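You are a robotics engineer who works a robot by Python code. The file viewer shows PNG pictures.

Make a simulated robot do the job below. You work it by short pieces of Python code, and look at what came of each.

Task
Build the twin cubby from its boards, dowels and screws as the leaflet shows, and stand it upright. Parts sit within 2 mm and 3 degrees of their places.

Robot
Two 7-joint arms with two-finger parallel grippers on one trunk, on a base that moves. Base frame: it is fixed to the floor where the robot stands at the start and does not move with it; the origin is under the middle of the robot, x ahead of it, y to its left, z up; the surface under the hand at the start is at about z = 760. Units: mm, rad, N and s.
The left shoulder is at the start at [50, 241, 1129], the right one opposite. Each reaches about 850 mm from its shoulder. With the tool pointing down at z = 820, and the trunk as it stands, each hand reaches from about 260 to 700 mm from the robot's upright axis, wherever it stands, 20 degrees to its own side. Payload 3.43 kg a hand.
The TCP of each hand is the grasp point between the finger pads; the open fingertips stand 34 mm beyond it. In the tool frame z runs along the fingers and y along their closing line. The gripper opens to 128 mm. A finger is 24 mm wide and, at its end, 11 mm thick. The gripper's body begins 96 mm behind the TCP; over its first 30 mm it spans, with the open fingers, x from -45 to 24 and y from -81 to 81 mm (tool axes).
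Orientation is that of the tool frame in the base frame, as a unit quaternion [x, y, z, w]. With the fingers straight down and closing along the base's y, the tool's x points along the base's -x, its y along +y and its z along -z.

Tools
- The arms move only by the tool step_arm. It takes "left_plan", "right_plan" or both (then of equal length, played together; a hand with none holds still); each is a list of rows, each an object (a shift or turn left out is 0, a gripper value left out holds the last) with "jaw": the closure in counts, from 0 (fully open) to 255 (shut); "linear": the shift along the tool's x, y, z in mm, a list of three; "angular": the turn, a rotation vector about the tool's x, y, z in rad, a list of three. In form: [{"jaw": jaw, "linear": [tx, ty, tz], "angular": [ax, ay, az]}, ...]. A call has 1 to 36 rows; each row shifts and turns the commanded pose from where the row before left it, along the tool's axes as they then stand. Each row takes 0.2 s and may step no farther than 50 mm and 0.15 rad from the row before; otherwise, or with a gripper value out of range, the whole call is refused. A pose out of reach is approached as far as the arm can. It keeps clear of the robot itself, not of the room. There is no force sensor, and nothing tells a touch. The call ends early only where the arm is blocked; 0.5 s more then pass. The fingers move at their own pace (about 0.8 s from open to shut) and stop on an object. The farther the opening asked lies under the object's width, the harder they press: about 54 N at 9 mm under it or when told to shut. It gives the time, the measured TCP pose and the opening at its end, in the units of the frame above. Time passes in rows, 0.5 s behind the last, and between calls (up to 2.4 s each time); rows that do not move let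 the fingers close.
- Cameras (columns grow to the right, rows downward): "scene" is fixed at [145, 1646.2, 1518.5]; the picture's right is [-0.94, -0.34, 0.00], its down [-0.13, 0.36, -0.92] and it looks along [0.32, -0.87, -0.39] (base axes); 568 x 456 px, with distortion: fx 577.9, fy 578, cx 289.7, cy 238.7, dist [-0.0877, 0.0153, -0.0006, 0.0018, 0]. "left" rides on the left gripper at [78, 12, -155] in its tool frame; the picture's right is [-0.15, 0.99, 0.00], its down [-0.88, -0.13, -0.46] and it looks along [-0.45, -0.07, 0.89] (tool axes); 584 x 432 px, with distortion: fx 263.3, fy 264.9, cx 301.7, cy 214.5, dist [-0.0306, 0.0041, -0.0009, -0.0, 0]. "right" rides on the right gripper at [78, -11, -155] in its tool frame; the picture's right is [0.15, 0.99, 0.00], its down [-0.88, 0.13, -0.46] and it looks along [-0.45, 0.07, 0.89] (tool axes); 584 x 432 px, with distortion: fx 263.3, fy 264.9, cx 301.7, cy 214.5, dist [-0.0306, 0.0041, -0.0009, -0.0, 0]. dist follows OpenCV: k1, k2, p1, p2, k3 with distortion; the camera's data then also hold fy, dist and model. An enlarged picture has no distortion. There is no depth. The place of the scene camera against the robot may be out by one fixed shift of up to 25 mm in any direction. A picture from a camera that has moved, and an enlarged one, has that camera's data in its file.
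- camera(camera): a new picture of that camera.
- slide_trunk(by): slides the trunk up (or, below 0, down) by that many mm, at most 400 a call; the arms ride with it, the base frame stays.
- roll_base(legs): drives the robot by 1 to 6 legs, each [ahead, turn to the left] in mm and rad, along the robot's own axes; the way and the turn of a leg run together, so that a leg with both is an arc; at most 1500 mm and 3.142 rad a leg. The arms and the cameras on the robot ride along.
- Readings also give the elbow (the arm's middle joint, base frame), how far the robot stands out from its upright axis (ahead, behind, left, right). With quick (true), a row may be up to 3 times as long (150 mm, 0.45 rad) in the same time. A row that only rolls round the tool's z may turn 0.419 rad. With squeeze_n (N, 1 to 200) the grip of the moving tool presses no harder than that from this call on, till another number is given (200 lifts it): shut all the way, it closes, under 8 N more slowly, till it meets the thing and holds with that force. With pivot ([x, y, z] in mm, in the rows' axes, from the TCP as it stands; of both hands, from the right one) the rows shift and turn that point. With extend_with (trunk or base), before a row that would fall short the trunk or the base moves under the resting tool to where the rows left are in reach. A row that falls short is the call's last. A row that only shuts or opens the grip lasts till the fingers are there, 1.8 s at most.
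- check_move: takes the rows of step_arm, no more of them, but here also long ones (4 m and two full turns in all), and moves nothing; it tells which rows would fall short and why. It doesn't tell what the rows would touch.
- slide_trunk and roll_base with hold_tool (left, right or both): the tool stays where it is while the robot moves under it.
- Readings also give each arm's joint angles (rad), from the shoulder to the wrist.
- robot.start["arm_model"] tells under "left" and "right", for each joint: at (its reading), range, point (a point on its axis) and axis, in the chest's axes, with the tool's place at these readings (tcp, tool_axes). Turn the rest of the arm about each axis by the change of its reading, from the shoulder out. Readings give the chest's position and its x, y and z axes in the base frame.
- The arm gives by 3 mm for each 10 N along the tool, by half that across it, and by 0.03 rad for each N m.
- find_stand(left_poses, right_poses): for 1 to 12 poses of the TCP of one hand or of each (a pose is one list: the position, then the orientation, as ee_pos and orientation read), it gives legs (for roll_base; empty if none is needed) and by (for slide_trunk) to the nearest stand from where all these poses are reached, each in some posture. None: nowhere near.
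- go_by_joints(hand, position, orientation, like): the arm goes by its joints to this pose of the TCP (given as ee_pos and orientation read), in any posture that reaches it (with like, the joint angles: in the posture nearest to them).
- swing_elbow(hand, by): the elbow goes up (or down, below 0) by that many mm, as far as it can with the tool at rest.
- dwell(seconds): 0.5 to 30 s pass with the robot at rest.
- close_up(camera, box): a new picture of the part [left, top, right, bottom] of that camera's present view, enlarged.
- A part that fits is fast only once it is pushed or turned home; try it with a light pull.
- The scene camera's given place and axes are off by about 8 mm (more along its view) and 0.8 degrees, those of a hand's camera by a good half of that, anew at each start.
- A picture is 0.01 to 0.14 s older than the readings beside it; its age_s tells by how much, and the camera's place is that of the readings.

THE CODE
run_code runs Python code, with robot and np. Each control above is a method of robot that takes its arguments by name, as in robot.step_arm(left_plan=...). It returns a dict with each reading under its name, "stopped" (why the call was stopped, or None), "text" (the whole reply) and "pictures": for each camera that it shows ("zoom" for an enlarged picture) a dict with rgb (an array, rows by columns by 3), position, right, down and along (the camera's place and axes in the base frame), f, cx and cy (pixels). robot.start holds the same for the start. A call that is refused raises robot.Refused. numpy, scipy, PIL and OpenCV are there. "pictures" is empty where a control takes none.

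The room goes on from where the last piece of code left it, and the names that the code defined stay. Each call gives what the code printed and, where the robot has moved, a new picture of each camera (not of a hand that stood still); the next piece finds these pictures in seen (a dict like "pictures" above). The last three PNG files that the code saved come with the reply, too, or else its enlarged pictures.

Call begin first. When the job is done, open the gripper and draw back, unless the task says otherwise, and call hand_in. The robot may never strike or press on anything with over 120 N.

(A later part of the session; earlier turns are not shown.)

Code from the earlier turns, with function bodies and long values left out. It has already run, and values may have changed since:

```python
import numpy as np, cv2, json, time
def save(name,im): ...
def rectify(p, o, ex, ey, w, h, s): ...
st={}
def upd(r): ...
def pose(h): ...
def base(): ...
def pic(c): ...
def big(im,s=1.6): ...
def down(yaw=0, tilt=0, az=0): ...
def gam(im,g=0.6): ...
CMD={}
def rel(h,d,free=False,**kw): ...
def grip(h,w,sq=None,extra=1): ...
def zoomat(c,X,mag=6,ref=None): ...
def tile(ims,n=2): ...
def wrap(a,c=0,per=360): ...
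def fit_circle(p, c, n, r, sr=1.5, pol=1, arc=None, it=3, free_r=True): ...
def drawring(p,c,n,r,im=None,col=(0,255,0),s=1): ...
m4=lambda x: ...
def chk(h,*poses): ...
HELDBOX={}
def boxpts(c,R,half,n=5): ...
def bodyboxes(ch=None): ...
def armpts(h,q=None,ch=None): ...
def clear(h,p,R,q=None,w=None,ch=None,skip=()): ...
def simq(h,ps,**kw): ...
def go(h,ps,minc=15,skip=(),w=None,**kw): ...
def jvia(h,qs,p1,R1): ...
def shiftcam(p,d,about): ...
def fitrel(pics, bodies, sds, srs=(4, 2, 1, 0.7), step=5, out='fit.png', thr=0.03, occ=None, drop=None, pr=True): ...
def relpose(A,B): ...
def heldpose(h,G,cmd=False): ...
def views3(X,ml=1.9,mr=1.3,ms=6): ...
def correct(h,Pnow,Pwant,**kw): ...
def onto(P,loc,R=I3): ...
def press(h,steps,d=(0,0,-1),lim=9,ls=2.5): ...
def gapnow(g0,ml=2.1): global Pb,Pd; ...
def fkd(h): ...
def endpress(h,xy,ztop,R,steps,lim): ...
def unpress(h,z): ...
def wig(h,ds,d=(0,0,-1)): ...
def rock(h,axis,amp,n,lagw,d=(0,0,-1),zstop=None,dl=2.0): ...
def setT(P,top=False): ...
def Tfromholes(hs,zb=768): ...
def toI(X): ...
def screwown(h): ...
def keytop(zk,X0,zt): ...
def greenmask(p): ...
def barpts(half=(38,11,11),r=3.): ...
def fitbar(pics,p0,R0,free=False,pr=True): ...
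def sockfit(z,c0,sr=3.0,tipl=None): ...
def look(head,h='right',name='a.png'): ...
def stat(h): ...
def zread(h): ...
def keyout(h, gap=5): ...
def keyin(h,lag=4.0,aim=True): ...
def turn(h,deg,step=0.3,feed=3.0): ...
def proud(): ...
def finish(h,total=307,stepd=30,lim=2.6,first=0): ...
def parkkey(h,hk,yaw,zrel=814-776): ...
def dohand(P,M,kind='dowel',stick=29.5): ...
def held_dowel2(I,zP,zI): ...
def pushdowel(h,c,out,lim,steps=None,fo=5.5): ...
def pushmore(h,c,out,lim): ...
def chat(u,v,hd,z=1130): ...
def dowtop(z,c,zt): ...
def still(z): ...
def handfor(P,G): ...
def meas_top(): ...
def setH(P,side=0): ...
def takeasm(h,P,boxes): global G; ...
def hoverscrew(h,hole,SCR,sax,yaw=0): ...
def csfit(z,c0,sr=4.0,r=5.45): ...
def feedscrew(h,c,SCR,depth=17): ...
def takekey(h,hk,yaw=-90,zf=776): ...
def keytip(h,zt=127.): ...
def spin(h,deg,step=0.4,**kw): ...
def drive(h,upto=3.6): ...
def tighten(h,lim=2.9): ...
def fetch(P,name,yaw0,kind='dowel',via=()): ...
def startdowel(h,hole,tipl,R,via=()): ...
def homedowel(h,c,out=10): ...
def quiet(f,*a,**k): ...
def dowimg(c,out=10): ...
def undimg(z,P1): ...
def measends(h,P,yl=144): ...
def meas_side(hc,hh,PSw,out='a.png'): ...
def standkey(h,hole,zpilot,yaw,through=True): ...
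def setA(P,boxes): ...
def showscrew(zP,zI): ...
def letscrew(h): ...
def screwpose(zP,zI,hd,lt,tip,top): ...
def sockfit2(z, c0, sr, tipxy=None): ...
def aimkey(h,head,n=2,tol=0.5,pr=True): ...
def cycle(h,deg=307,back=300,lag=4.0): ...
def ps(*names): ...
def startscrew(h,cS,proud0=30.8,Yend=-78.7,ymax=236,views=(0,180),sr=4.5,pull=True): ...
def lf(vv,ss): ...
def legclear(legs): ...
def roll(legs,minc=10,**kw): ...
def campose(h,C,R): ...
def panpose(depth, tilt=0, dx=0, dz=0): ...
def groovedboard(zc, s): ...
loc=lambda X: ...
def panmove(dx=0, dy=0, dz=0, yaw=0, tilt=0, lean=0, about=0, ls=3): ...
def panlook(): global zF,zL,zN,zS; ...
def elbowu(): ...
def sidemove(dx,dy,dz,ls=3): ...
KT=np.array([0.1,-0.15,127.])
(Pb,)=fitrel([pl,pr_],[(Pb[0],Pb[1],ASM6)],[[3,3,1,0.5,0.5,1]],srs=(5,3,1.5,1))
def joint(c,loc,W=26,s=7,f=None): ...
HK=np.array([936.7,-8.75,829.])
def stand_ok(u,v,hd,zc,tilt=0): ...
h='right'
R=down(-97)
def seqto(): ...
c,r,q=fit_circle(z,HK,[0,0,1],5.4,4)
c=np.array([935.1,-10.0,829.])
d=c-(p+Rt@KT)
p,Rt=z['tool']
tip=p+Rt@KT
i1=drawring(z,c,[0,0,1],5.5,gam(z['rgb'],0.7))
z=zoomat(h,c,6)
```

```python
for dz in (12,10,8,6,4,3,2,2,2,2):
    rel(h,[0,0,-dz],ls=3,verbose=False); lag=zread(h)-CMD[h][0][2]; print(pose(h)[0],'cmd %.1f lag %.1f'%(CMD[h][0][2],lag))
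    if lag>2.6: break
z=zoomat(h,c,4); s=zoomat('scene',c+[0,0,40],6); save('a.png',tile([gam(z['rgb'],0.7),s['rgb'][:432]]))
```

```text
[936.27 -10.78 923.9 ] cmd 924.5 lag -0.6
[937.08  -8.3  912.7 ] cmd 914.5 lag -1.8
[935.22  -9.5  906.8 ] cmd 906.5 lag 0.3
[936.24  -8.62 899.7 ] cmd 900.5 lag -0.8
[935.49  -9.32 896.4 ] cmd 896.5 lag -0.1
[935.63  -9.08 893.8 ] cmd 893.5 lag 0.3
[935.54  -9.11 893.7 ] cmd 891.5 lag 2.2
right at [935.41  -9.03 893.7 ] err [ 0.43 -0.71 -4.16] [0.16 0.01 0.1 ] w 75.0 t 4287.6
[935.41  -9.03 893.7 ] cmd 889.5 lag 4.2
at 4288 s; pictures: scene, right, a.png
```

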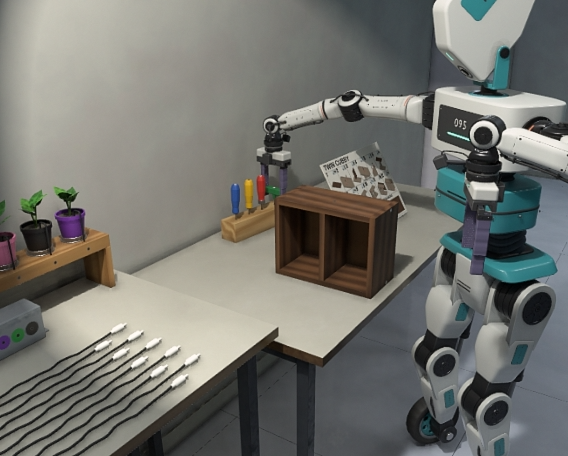

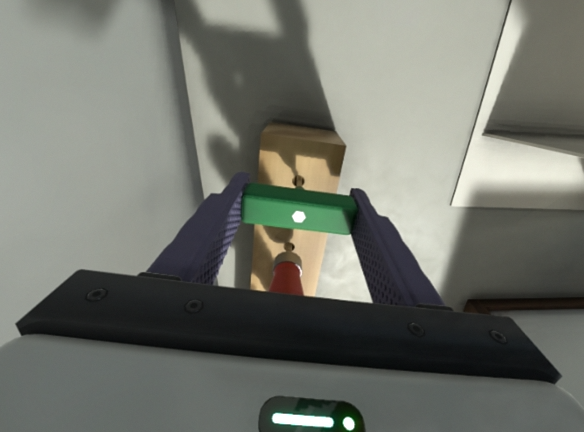

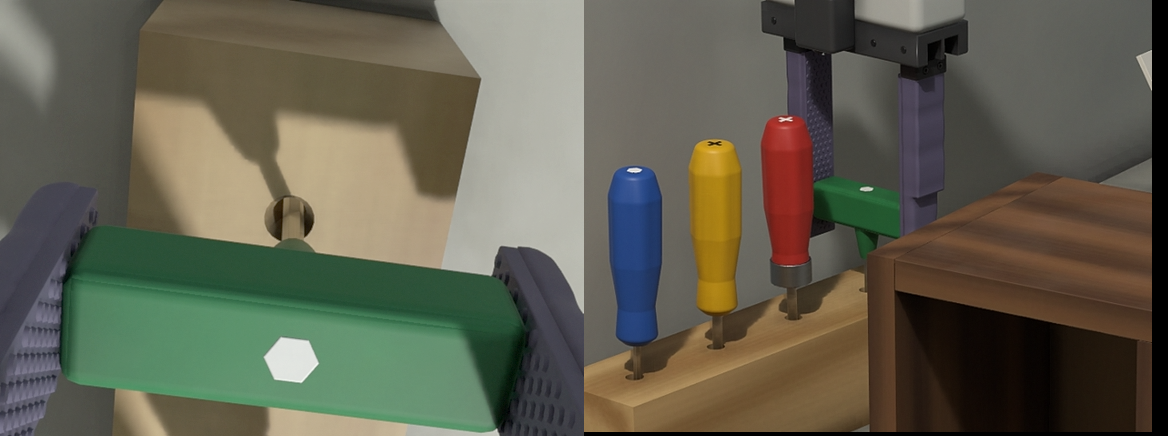

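```python
rel(h,[0,0,3.5],ls=2,verbose=False)
grip(h,108,extra=3); HELDBOX[h]=[]
go(h,[(CMD[h][0]+[0,0,75],R)],minc=10,ls=12)
go(h,[(np.array([925,-15,1060.]),R)],minc=15,ls=20)
upd(robot.dwell(seconds=0.8))
z=zoomat(h,c+[0,0,50],3); s=zoomat('scene',c+[0,0,40],6); save('a.png',tile([gam(z['rgb'],0.7),s['rgb'][:432]]))
print(keytop(z,np.array([935,-10,895.]),895))
```

```text
right grip 108.2
sim ikerr 0.0 clear 43 wall margin 0.55 min|j6| 1.46 end q [ 1.69  1.25 -1.93  0.66 -1.36  1.46  2.05]
right at [936.34  -9.   966.8 ] err [-0.49 -0.74  1.24] [ 0.25 -0.07  0.05] w 108.2 t 4292.1
sim ikerr 0.0 clear 46 wall margin 0.31 min|j6| 1.70 end q [ 1.92  1.3  -1.81  0.74 -1.58  1.7   2.09]
right at [ 926.08  -15.33 1059.  ] err [-1.08  0.33  1.  ] [ 0.09 -0.08  0.05] w 108.2 t 4293.5
mark [936.33 -10.39 895.  ] rect [936.2 -12.9] [75.5 26.2] ang -6.6
(array([936.33, -10.39, 895.  ]), -6.581947326660156)
at 4294 s; pictures: scene, right, a.png
```

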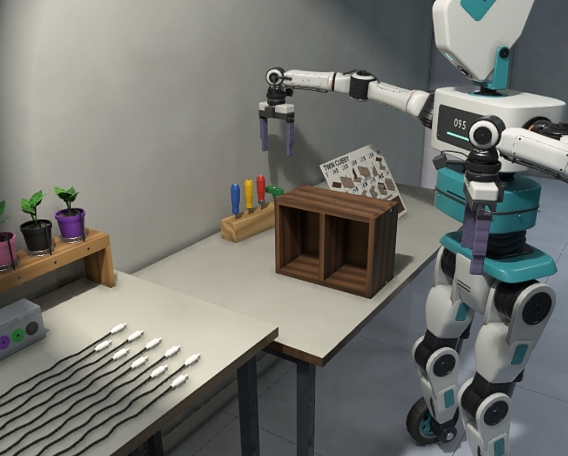

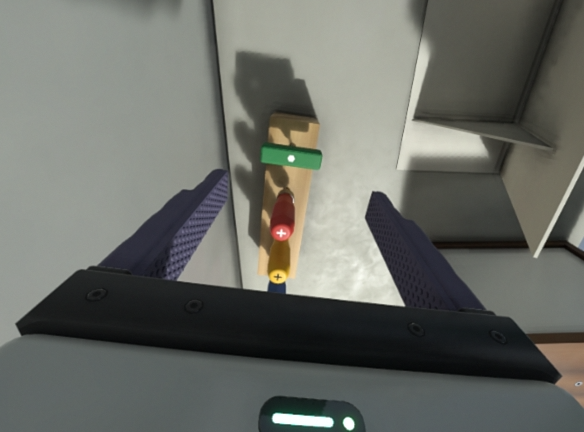

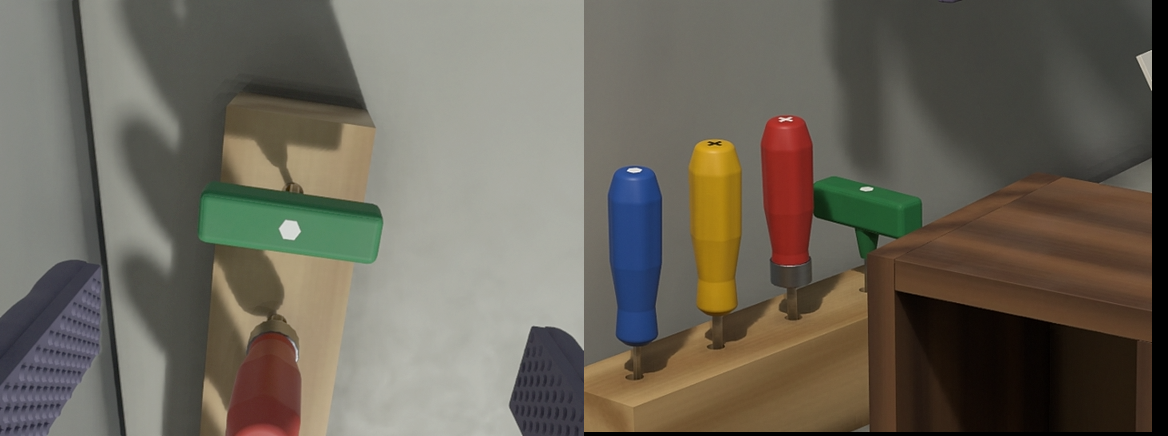

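```python
grip(h,128)
go(h,[(np.array([880,0,1110.]),down(-60)),(np.array([830,150,1110.]),down(-15)),(np.array([810,215,1060.]),down(-15))],minc=25)
upd(robot.dwell(seconds=0.6)); f=pic(h)
def face(c,loc,ex,ey,W,s,mag=6,f=None):
    X=Pb[0]+Pb[1]@np.array(loc,float); z=zoomat(c,X,mag,f); ex=Pb[1]@np.array(ex,float); ey=Pb[1]@np.array(ey,float)
    return gam(rectify(z,X-W[0]*ex-W[1]*ey,ex,ey,2*W[0],2*W[1],s),0.7)
zz=zoomat(h,Pb[0]+Pb[1]@[0,160,130],2.2,f)
save('a.png',big(gam(zz['rgb'],0.7),2))
```

```text
right grip 128.0
sim ikerr 0.0 clear 63 wall margin 0.11 min|j6| 1.72 end q [ 1.71  1.07 -1.55  1.19 -1.56  1.72  1.35]
right at [ 808.6  215.6 1060.1] err [ 1.4 -0.6 -0.1] [0.12 0.11 0.13] w 128.0 t 4298.7
at 4299 s; pictures: scene, right, a.png
```

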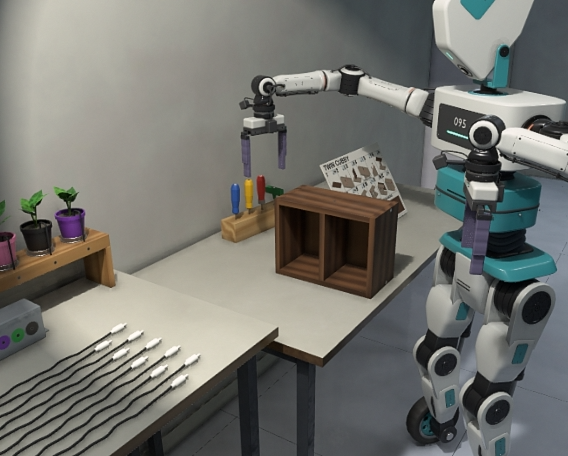

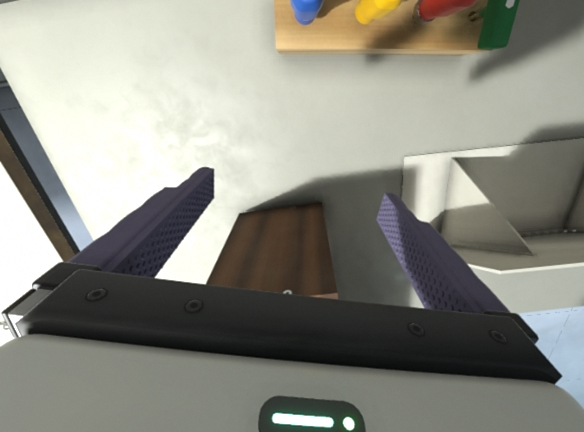

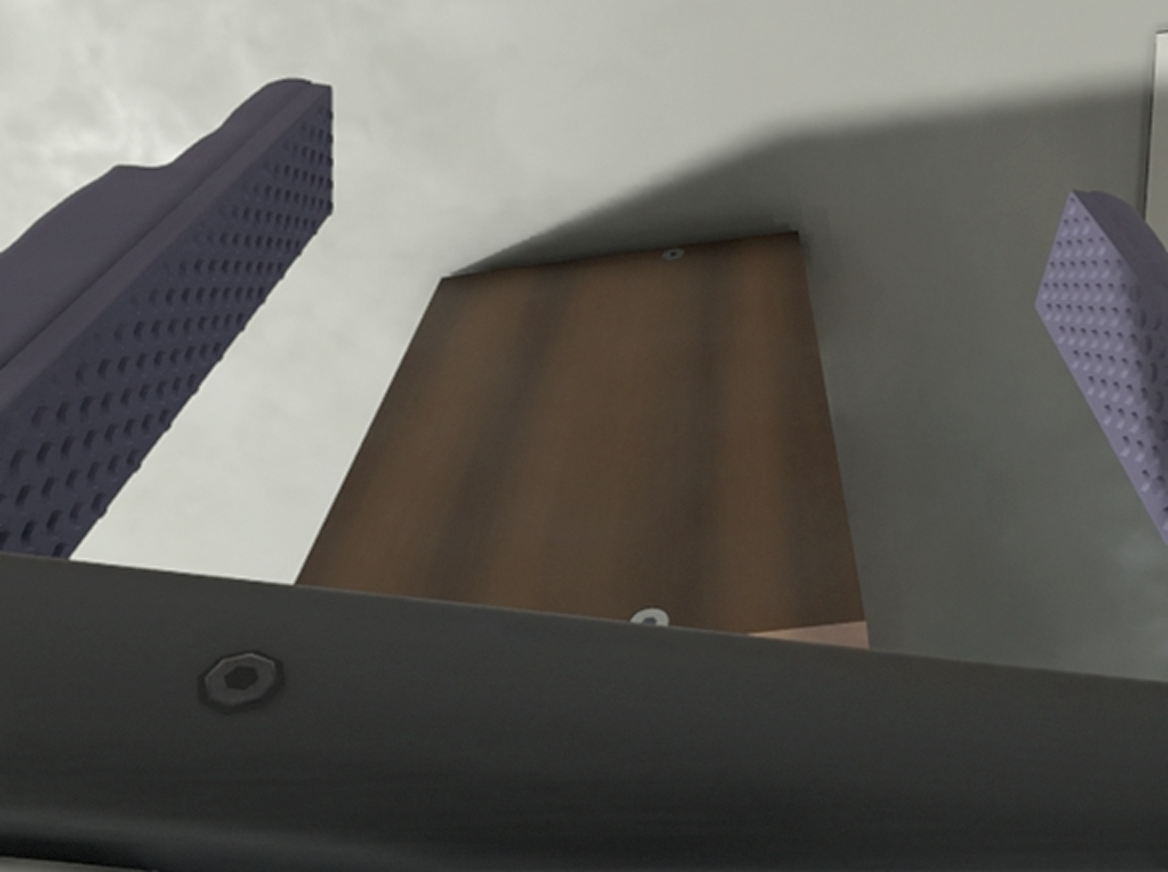

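```python
go(h,[(np.array([800,200,1150.]),down(0)),(np.array([690,190,1150.]),down(20))],minc=30)
roll([[-140,0]])
upd(robot.dwell(seconds=0.6)); f=pic(h)
zz=zoomat(h,Pb[0]+Pb[1]@[40,0,170],1.6,f)
save('a.png',big(gam(zz['rgb'],0.7),2))
print(pose(h))
```

```text
sim ikerr 0.0 clear 116 top margin 0.11 min|j6| 1.83 end q [ 2.02  1.2  -1.64  1.69 -1.36  1.89  1.13]
right at [ 690.63  188.94 1149.6 ] err [-0.63  1.06  0.4 ] [-0.29  0.15 -0.37] w 128.0 t 4301.1
base [ 41.59 -41.31  54.81] None
(array([ 610.56,   74.31, 1150.2 ]), array([[ 0.94,  0.34,  0.  ],
       [ 0.34, -0.94,  0.  ],
       [ 0.  , -0.  , -1.  ]]))
at 4304 s; pictures: scene, right, left, a.png
```

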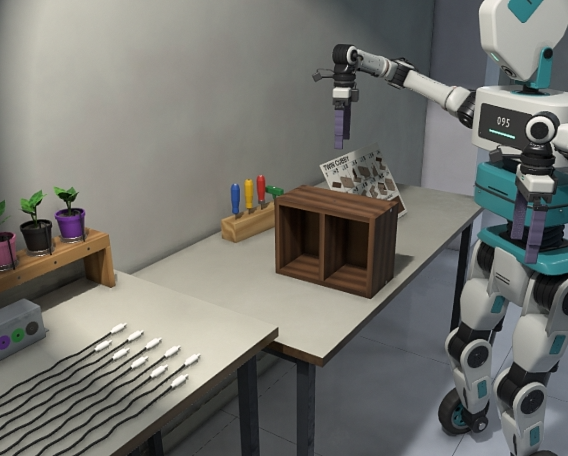

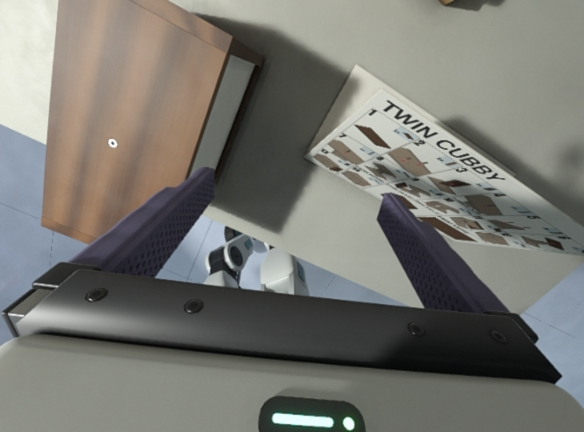

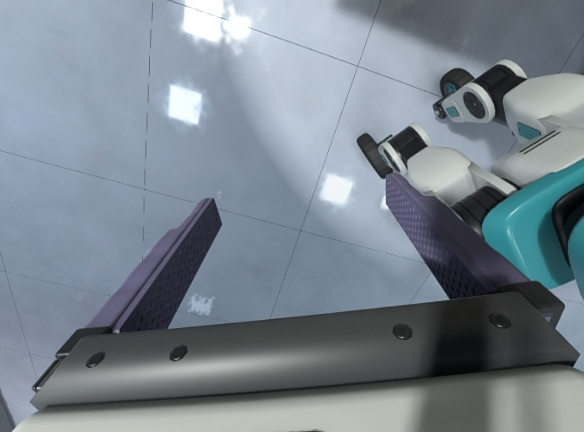

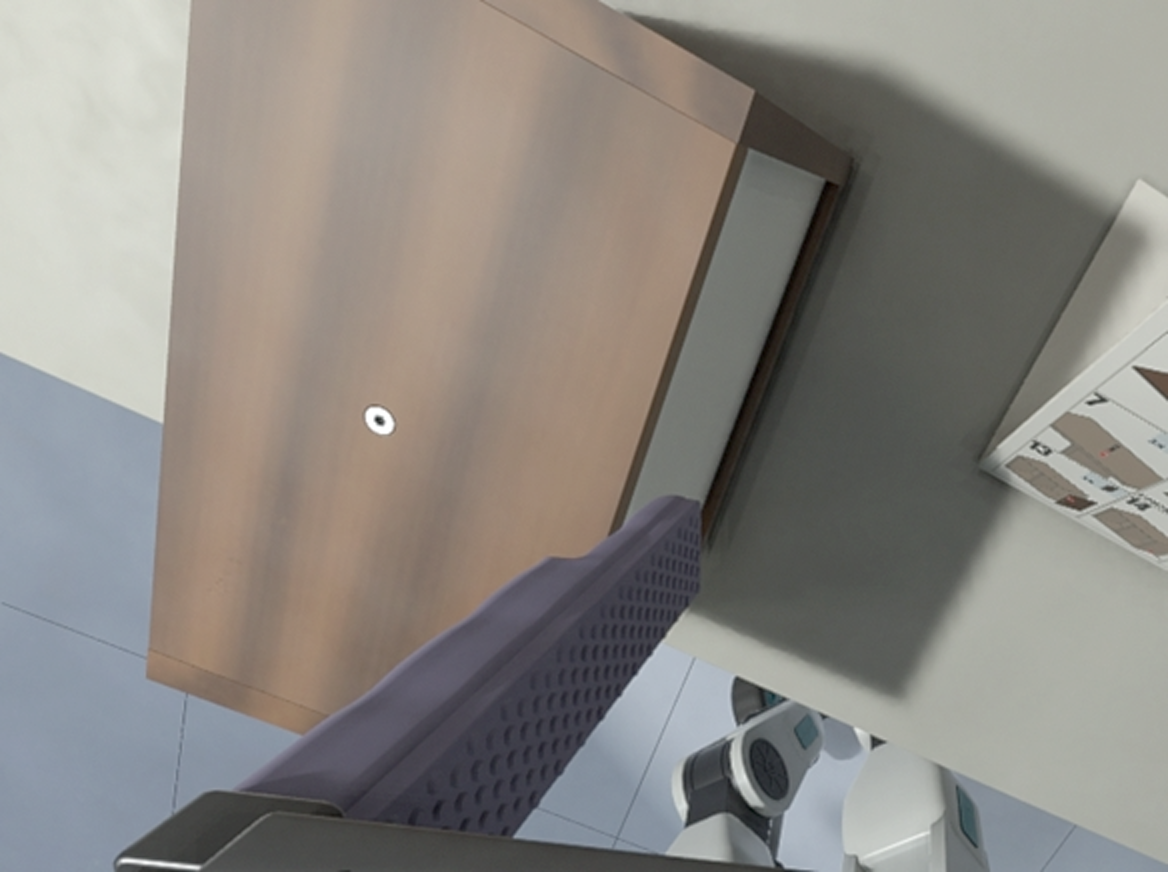

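```python
roll([[0,wrap(30-base()[2])]]) if legclear([[0,wrap(30-base()[2])]])[0]>50 else None
roll([[-260,0]],minc=40)
upd(robot.dwell(seconds=2))
s=pic('scene'); zz=zoomat('scene',Pb[0]+[0,0,112],3.5,s)
s0=robot.start['pictures']['scene']['rgb']
save('a.png',tile([s0,s['rgb']])); save('b.png',big(gam(zz['rgb'],0.8),2))
print(pose('left')[0],pose('right')[0],st['left_gripper_width'],st['right_gripper_width'])
```

```text
base [ 36.4  -40.36  30.11] None
base [-188.72 -177.82   30.06] None
[ -61.76  264.54 1060.1 ] [ 378.79 -308.71 1150.2 ] 127.8 128.0
at 4312 s; pictures: scene, right, left, a.png, b.png
```

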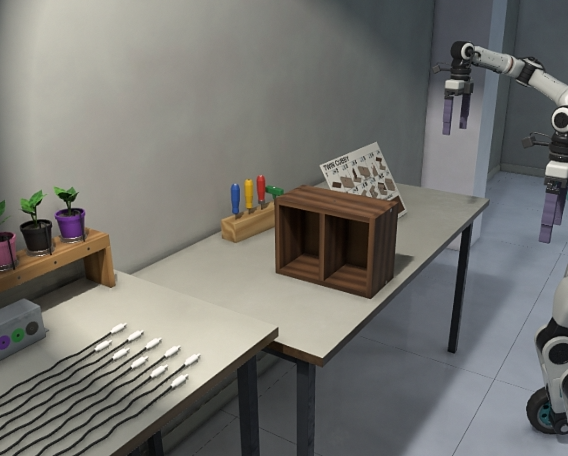

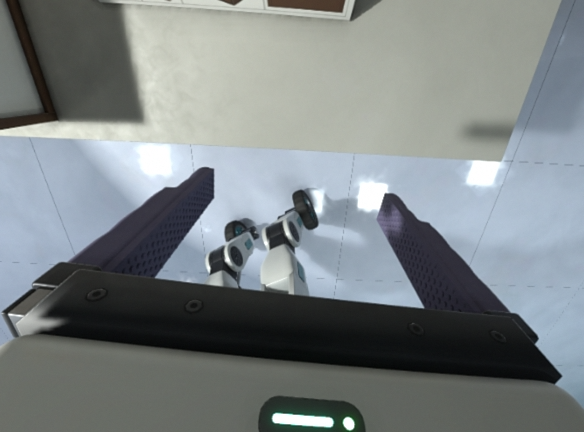

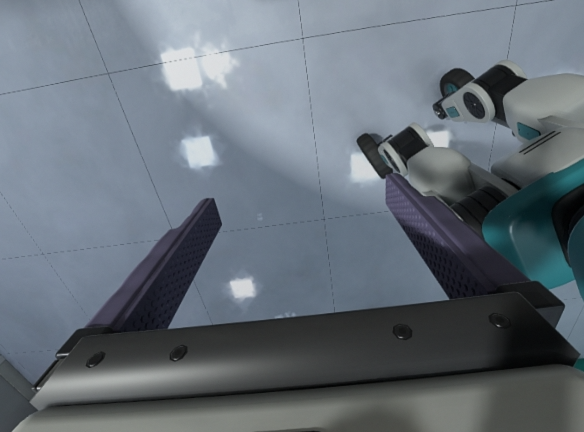

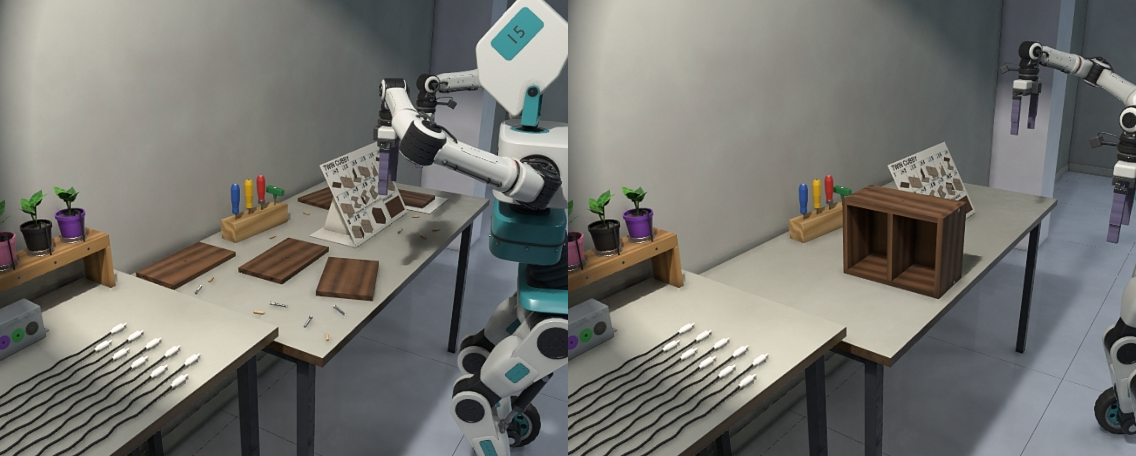

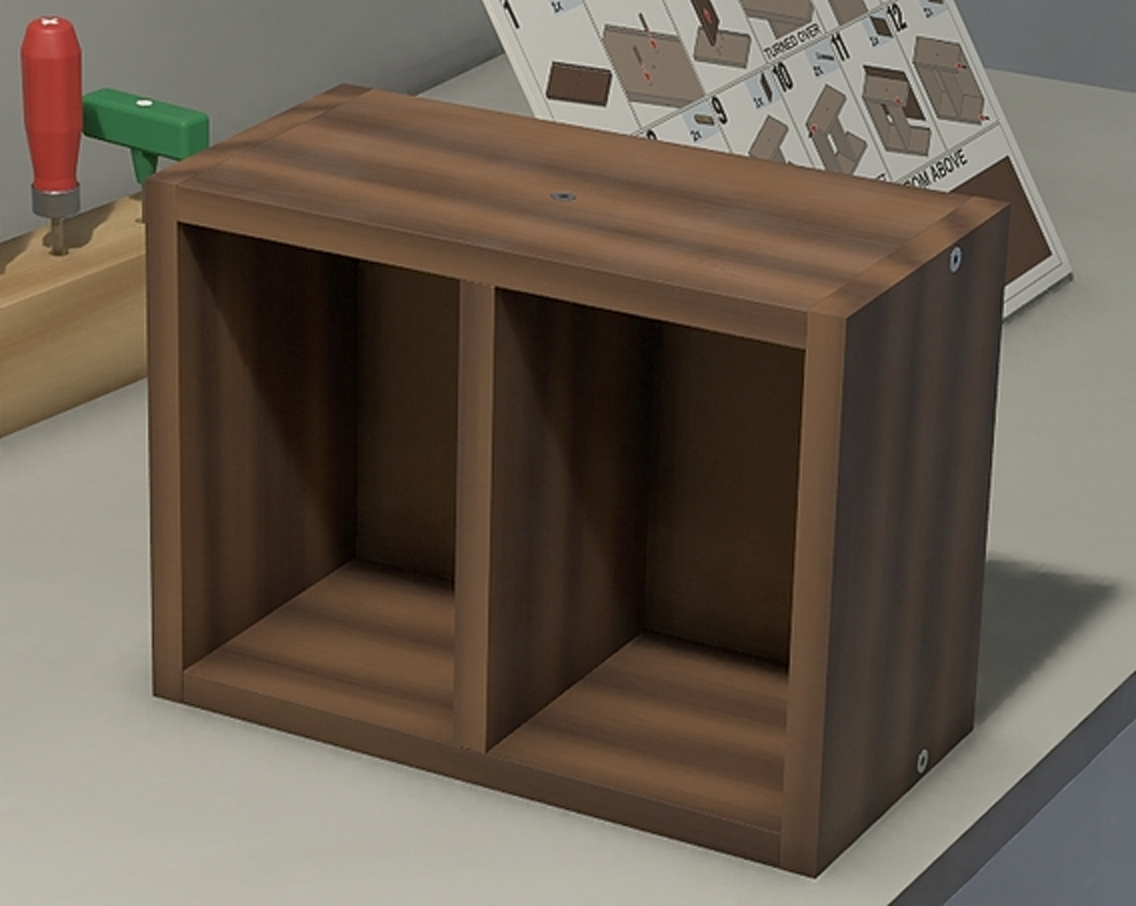

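Request:
hand_in()

```text
Handed in.
```

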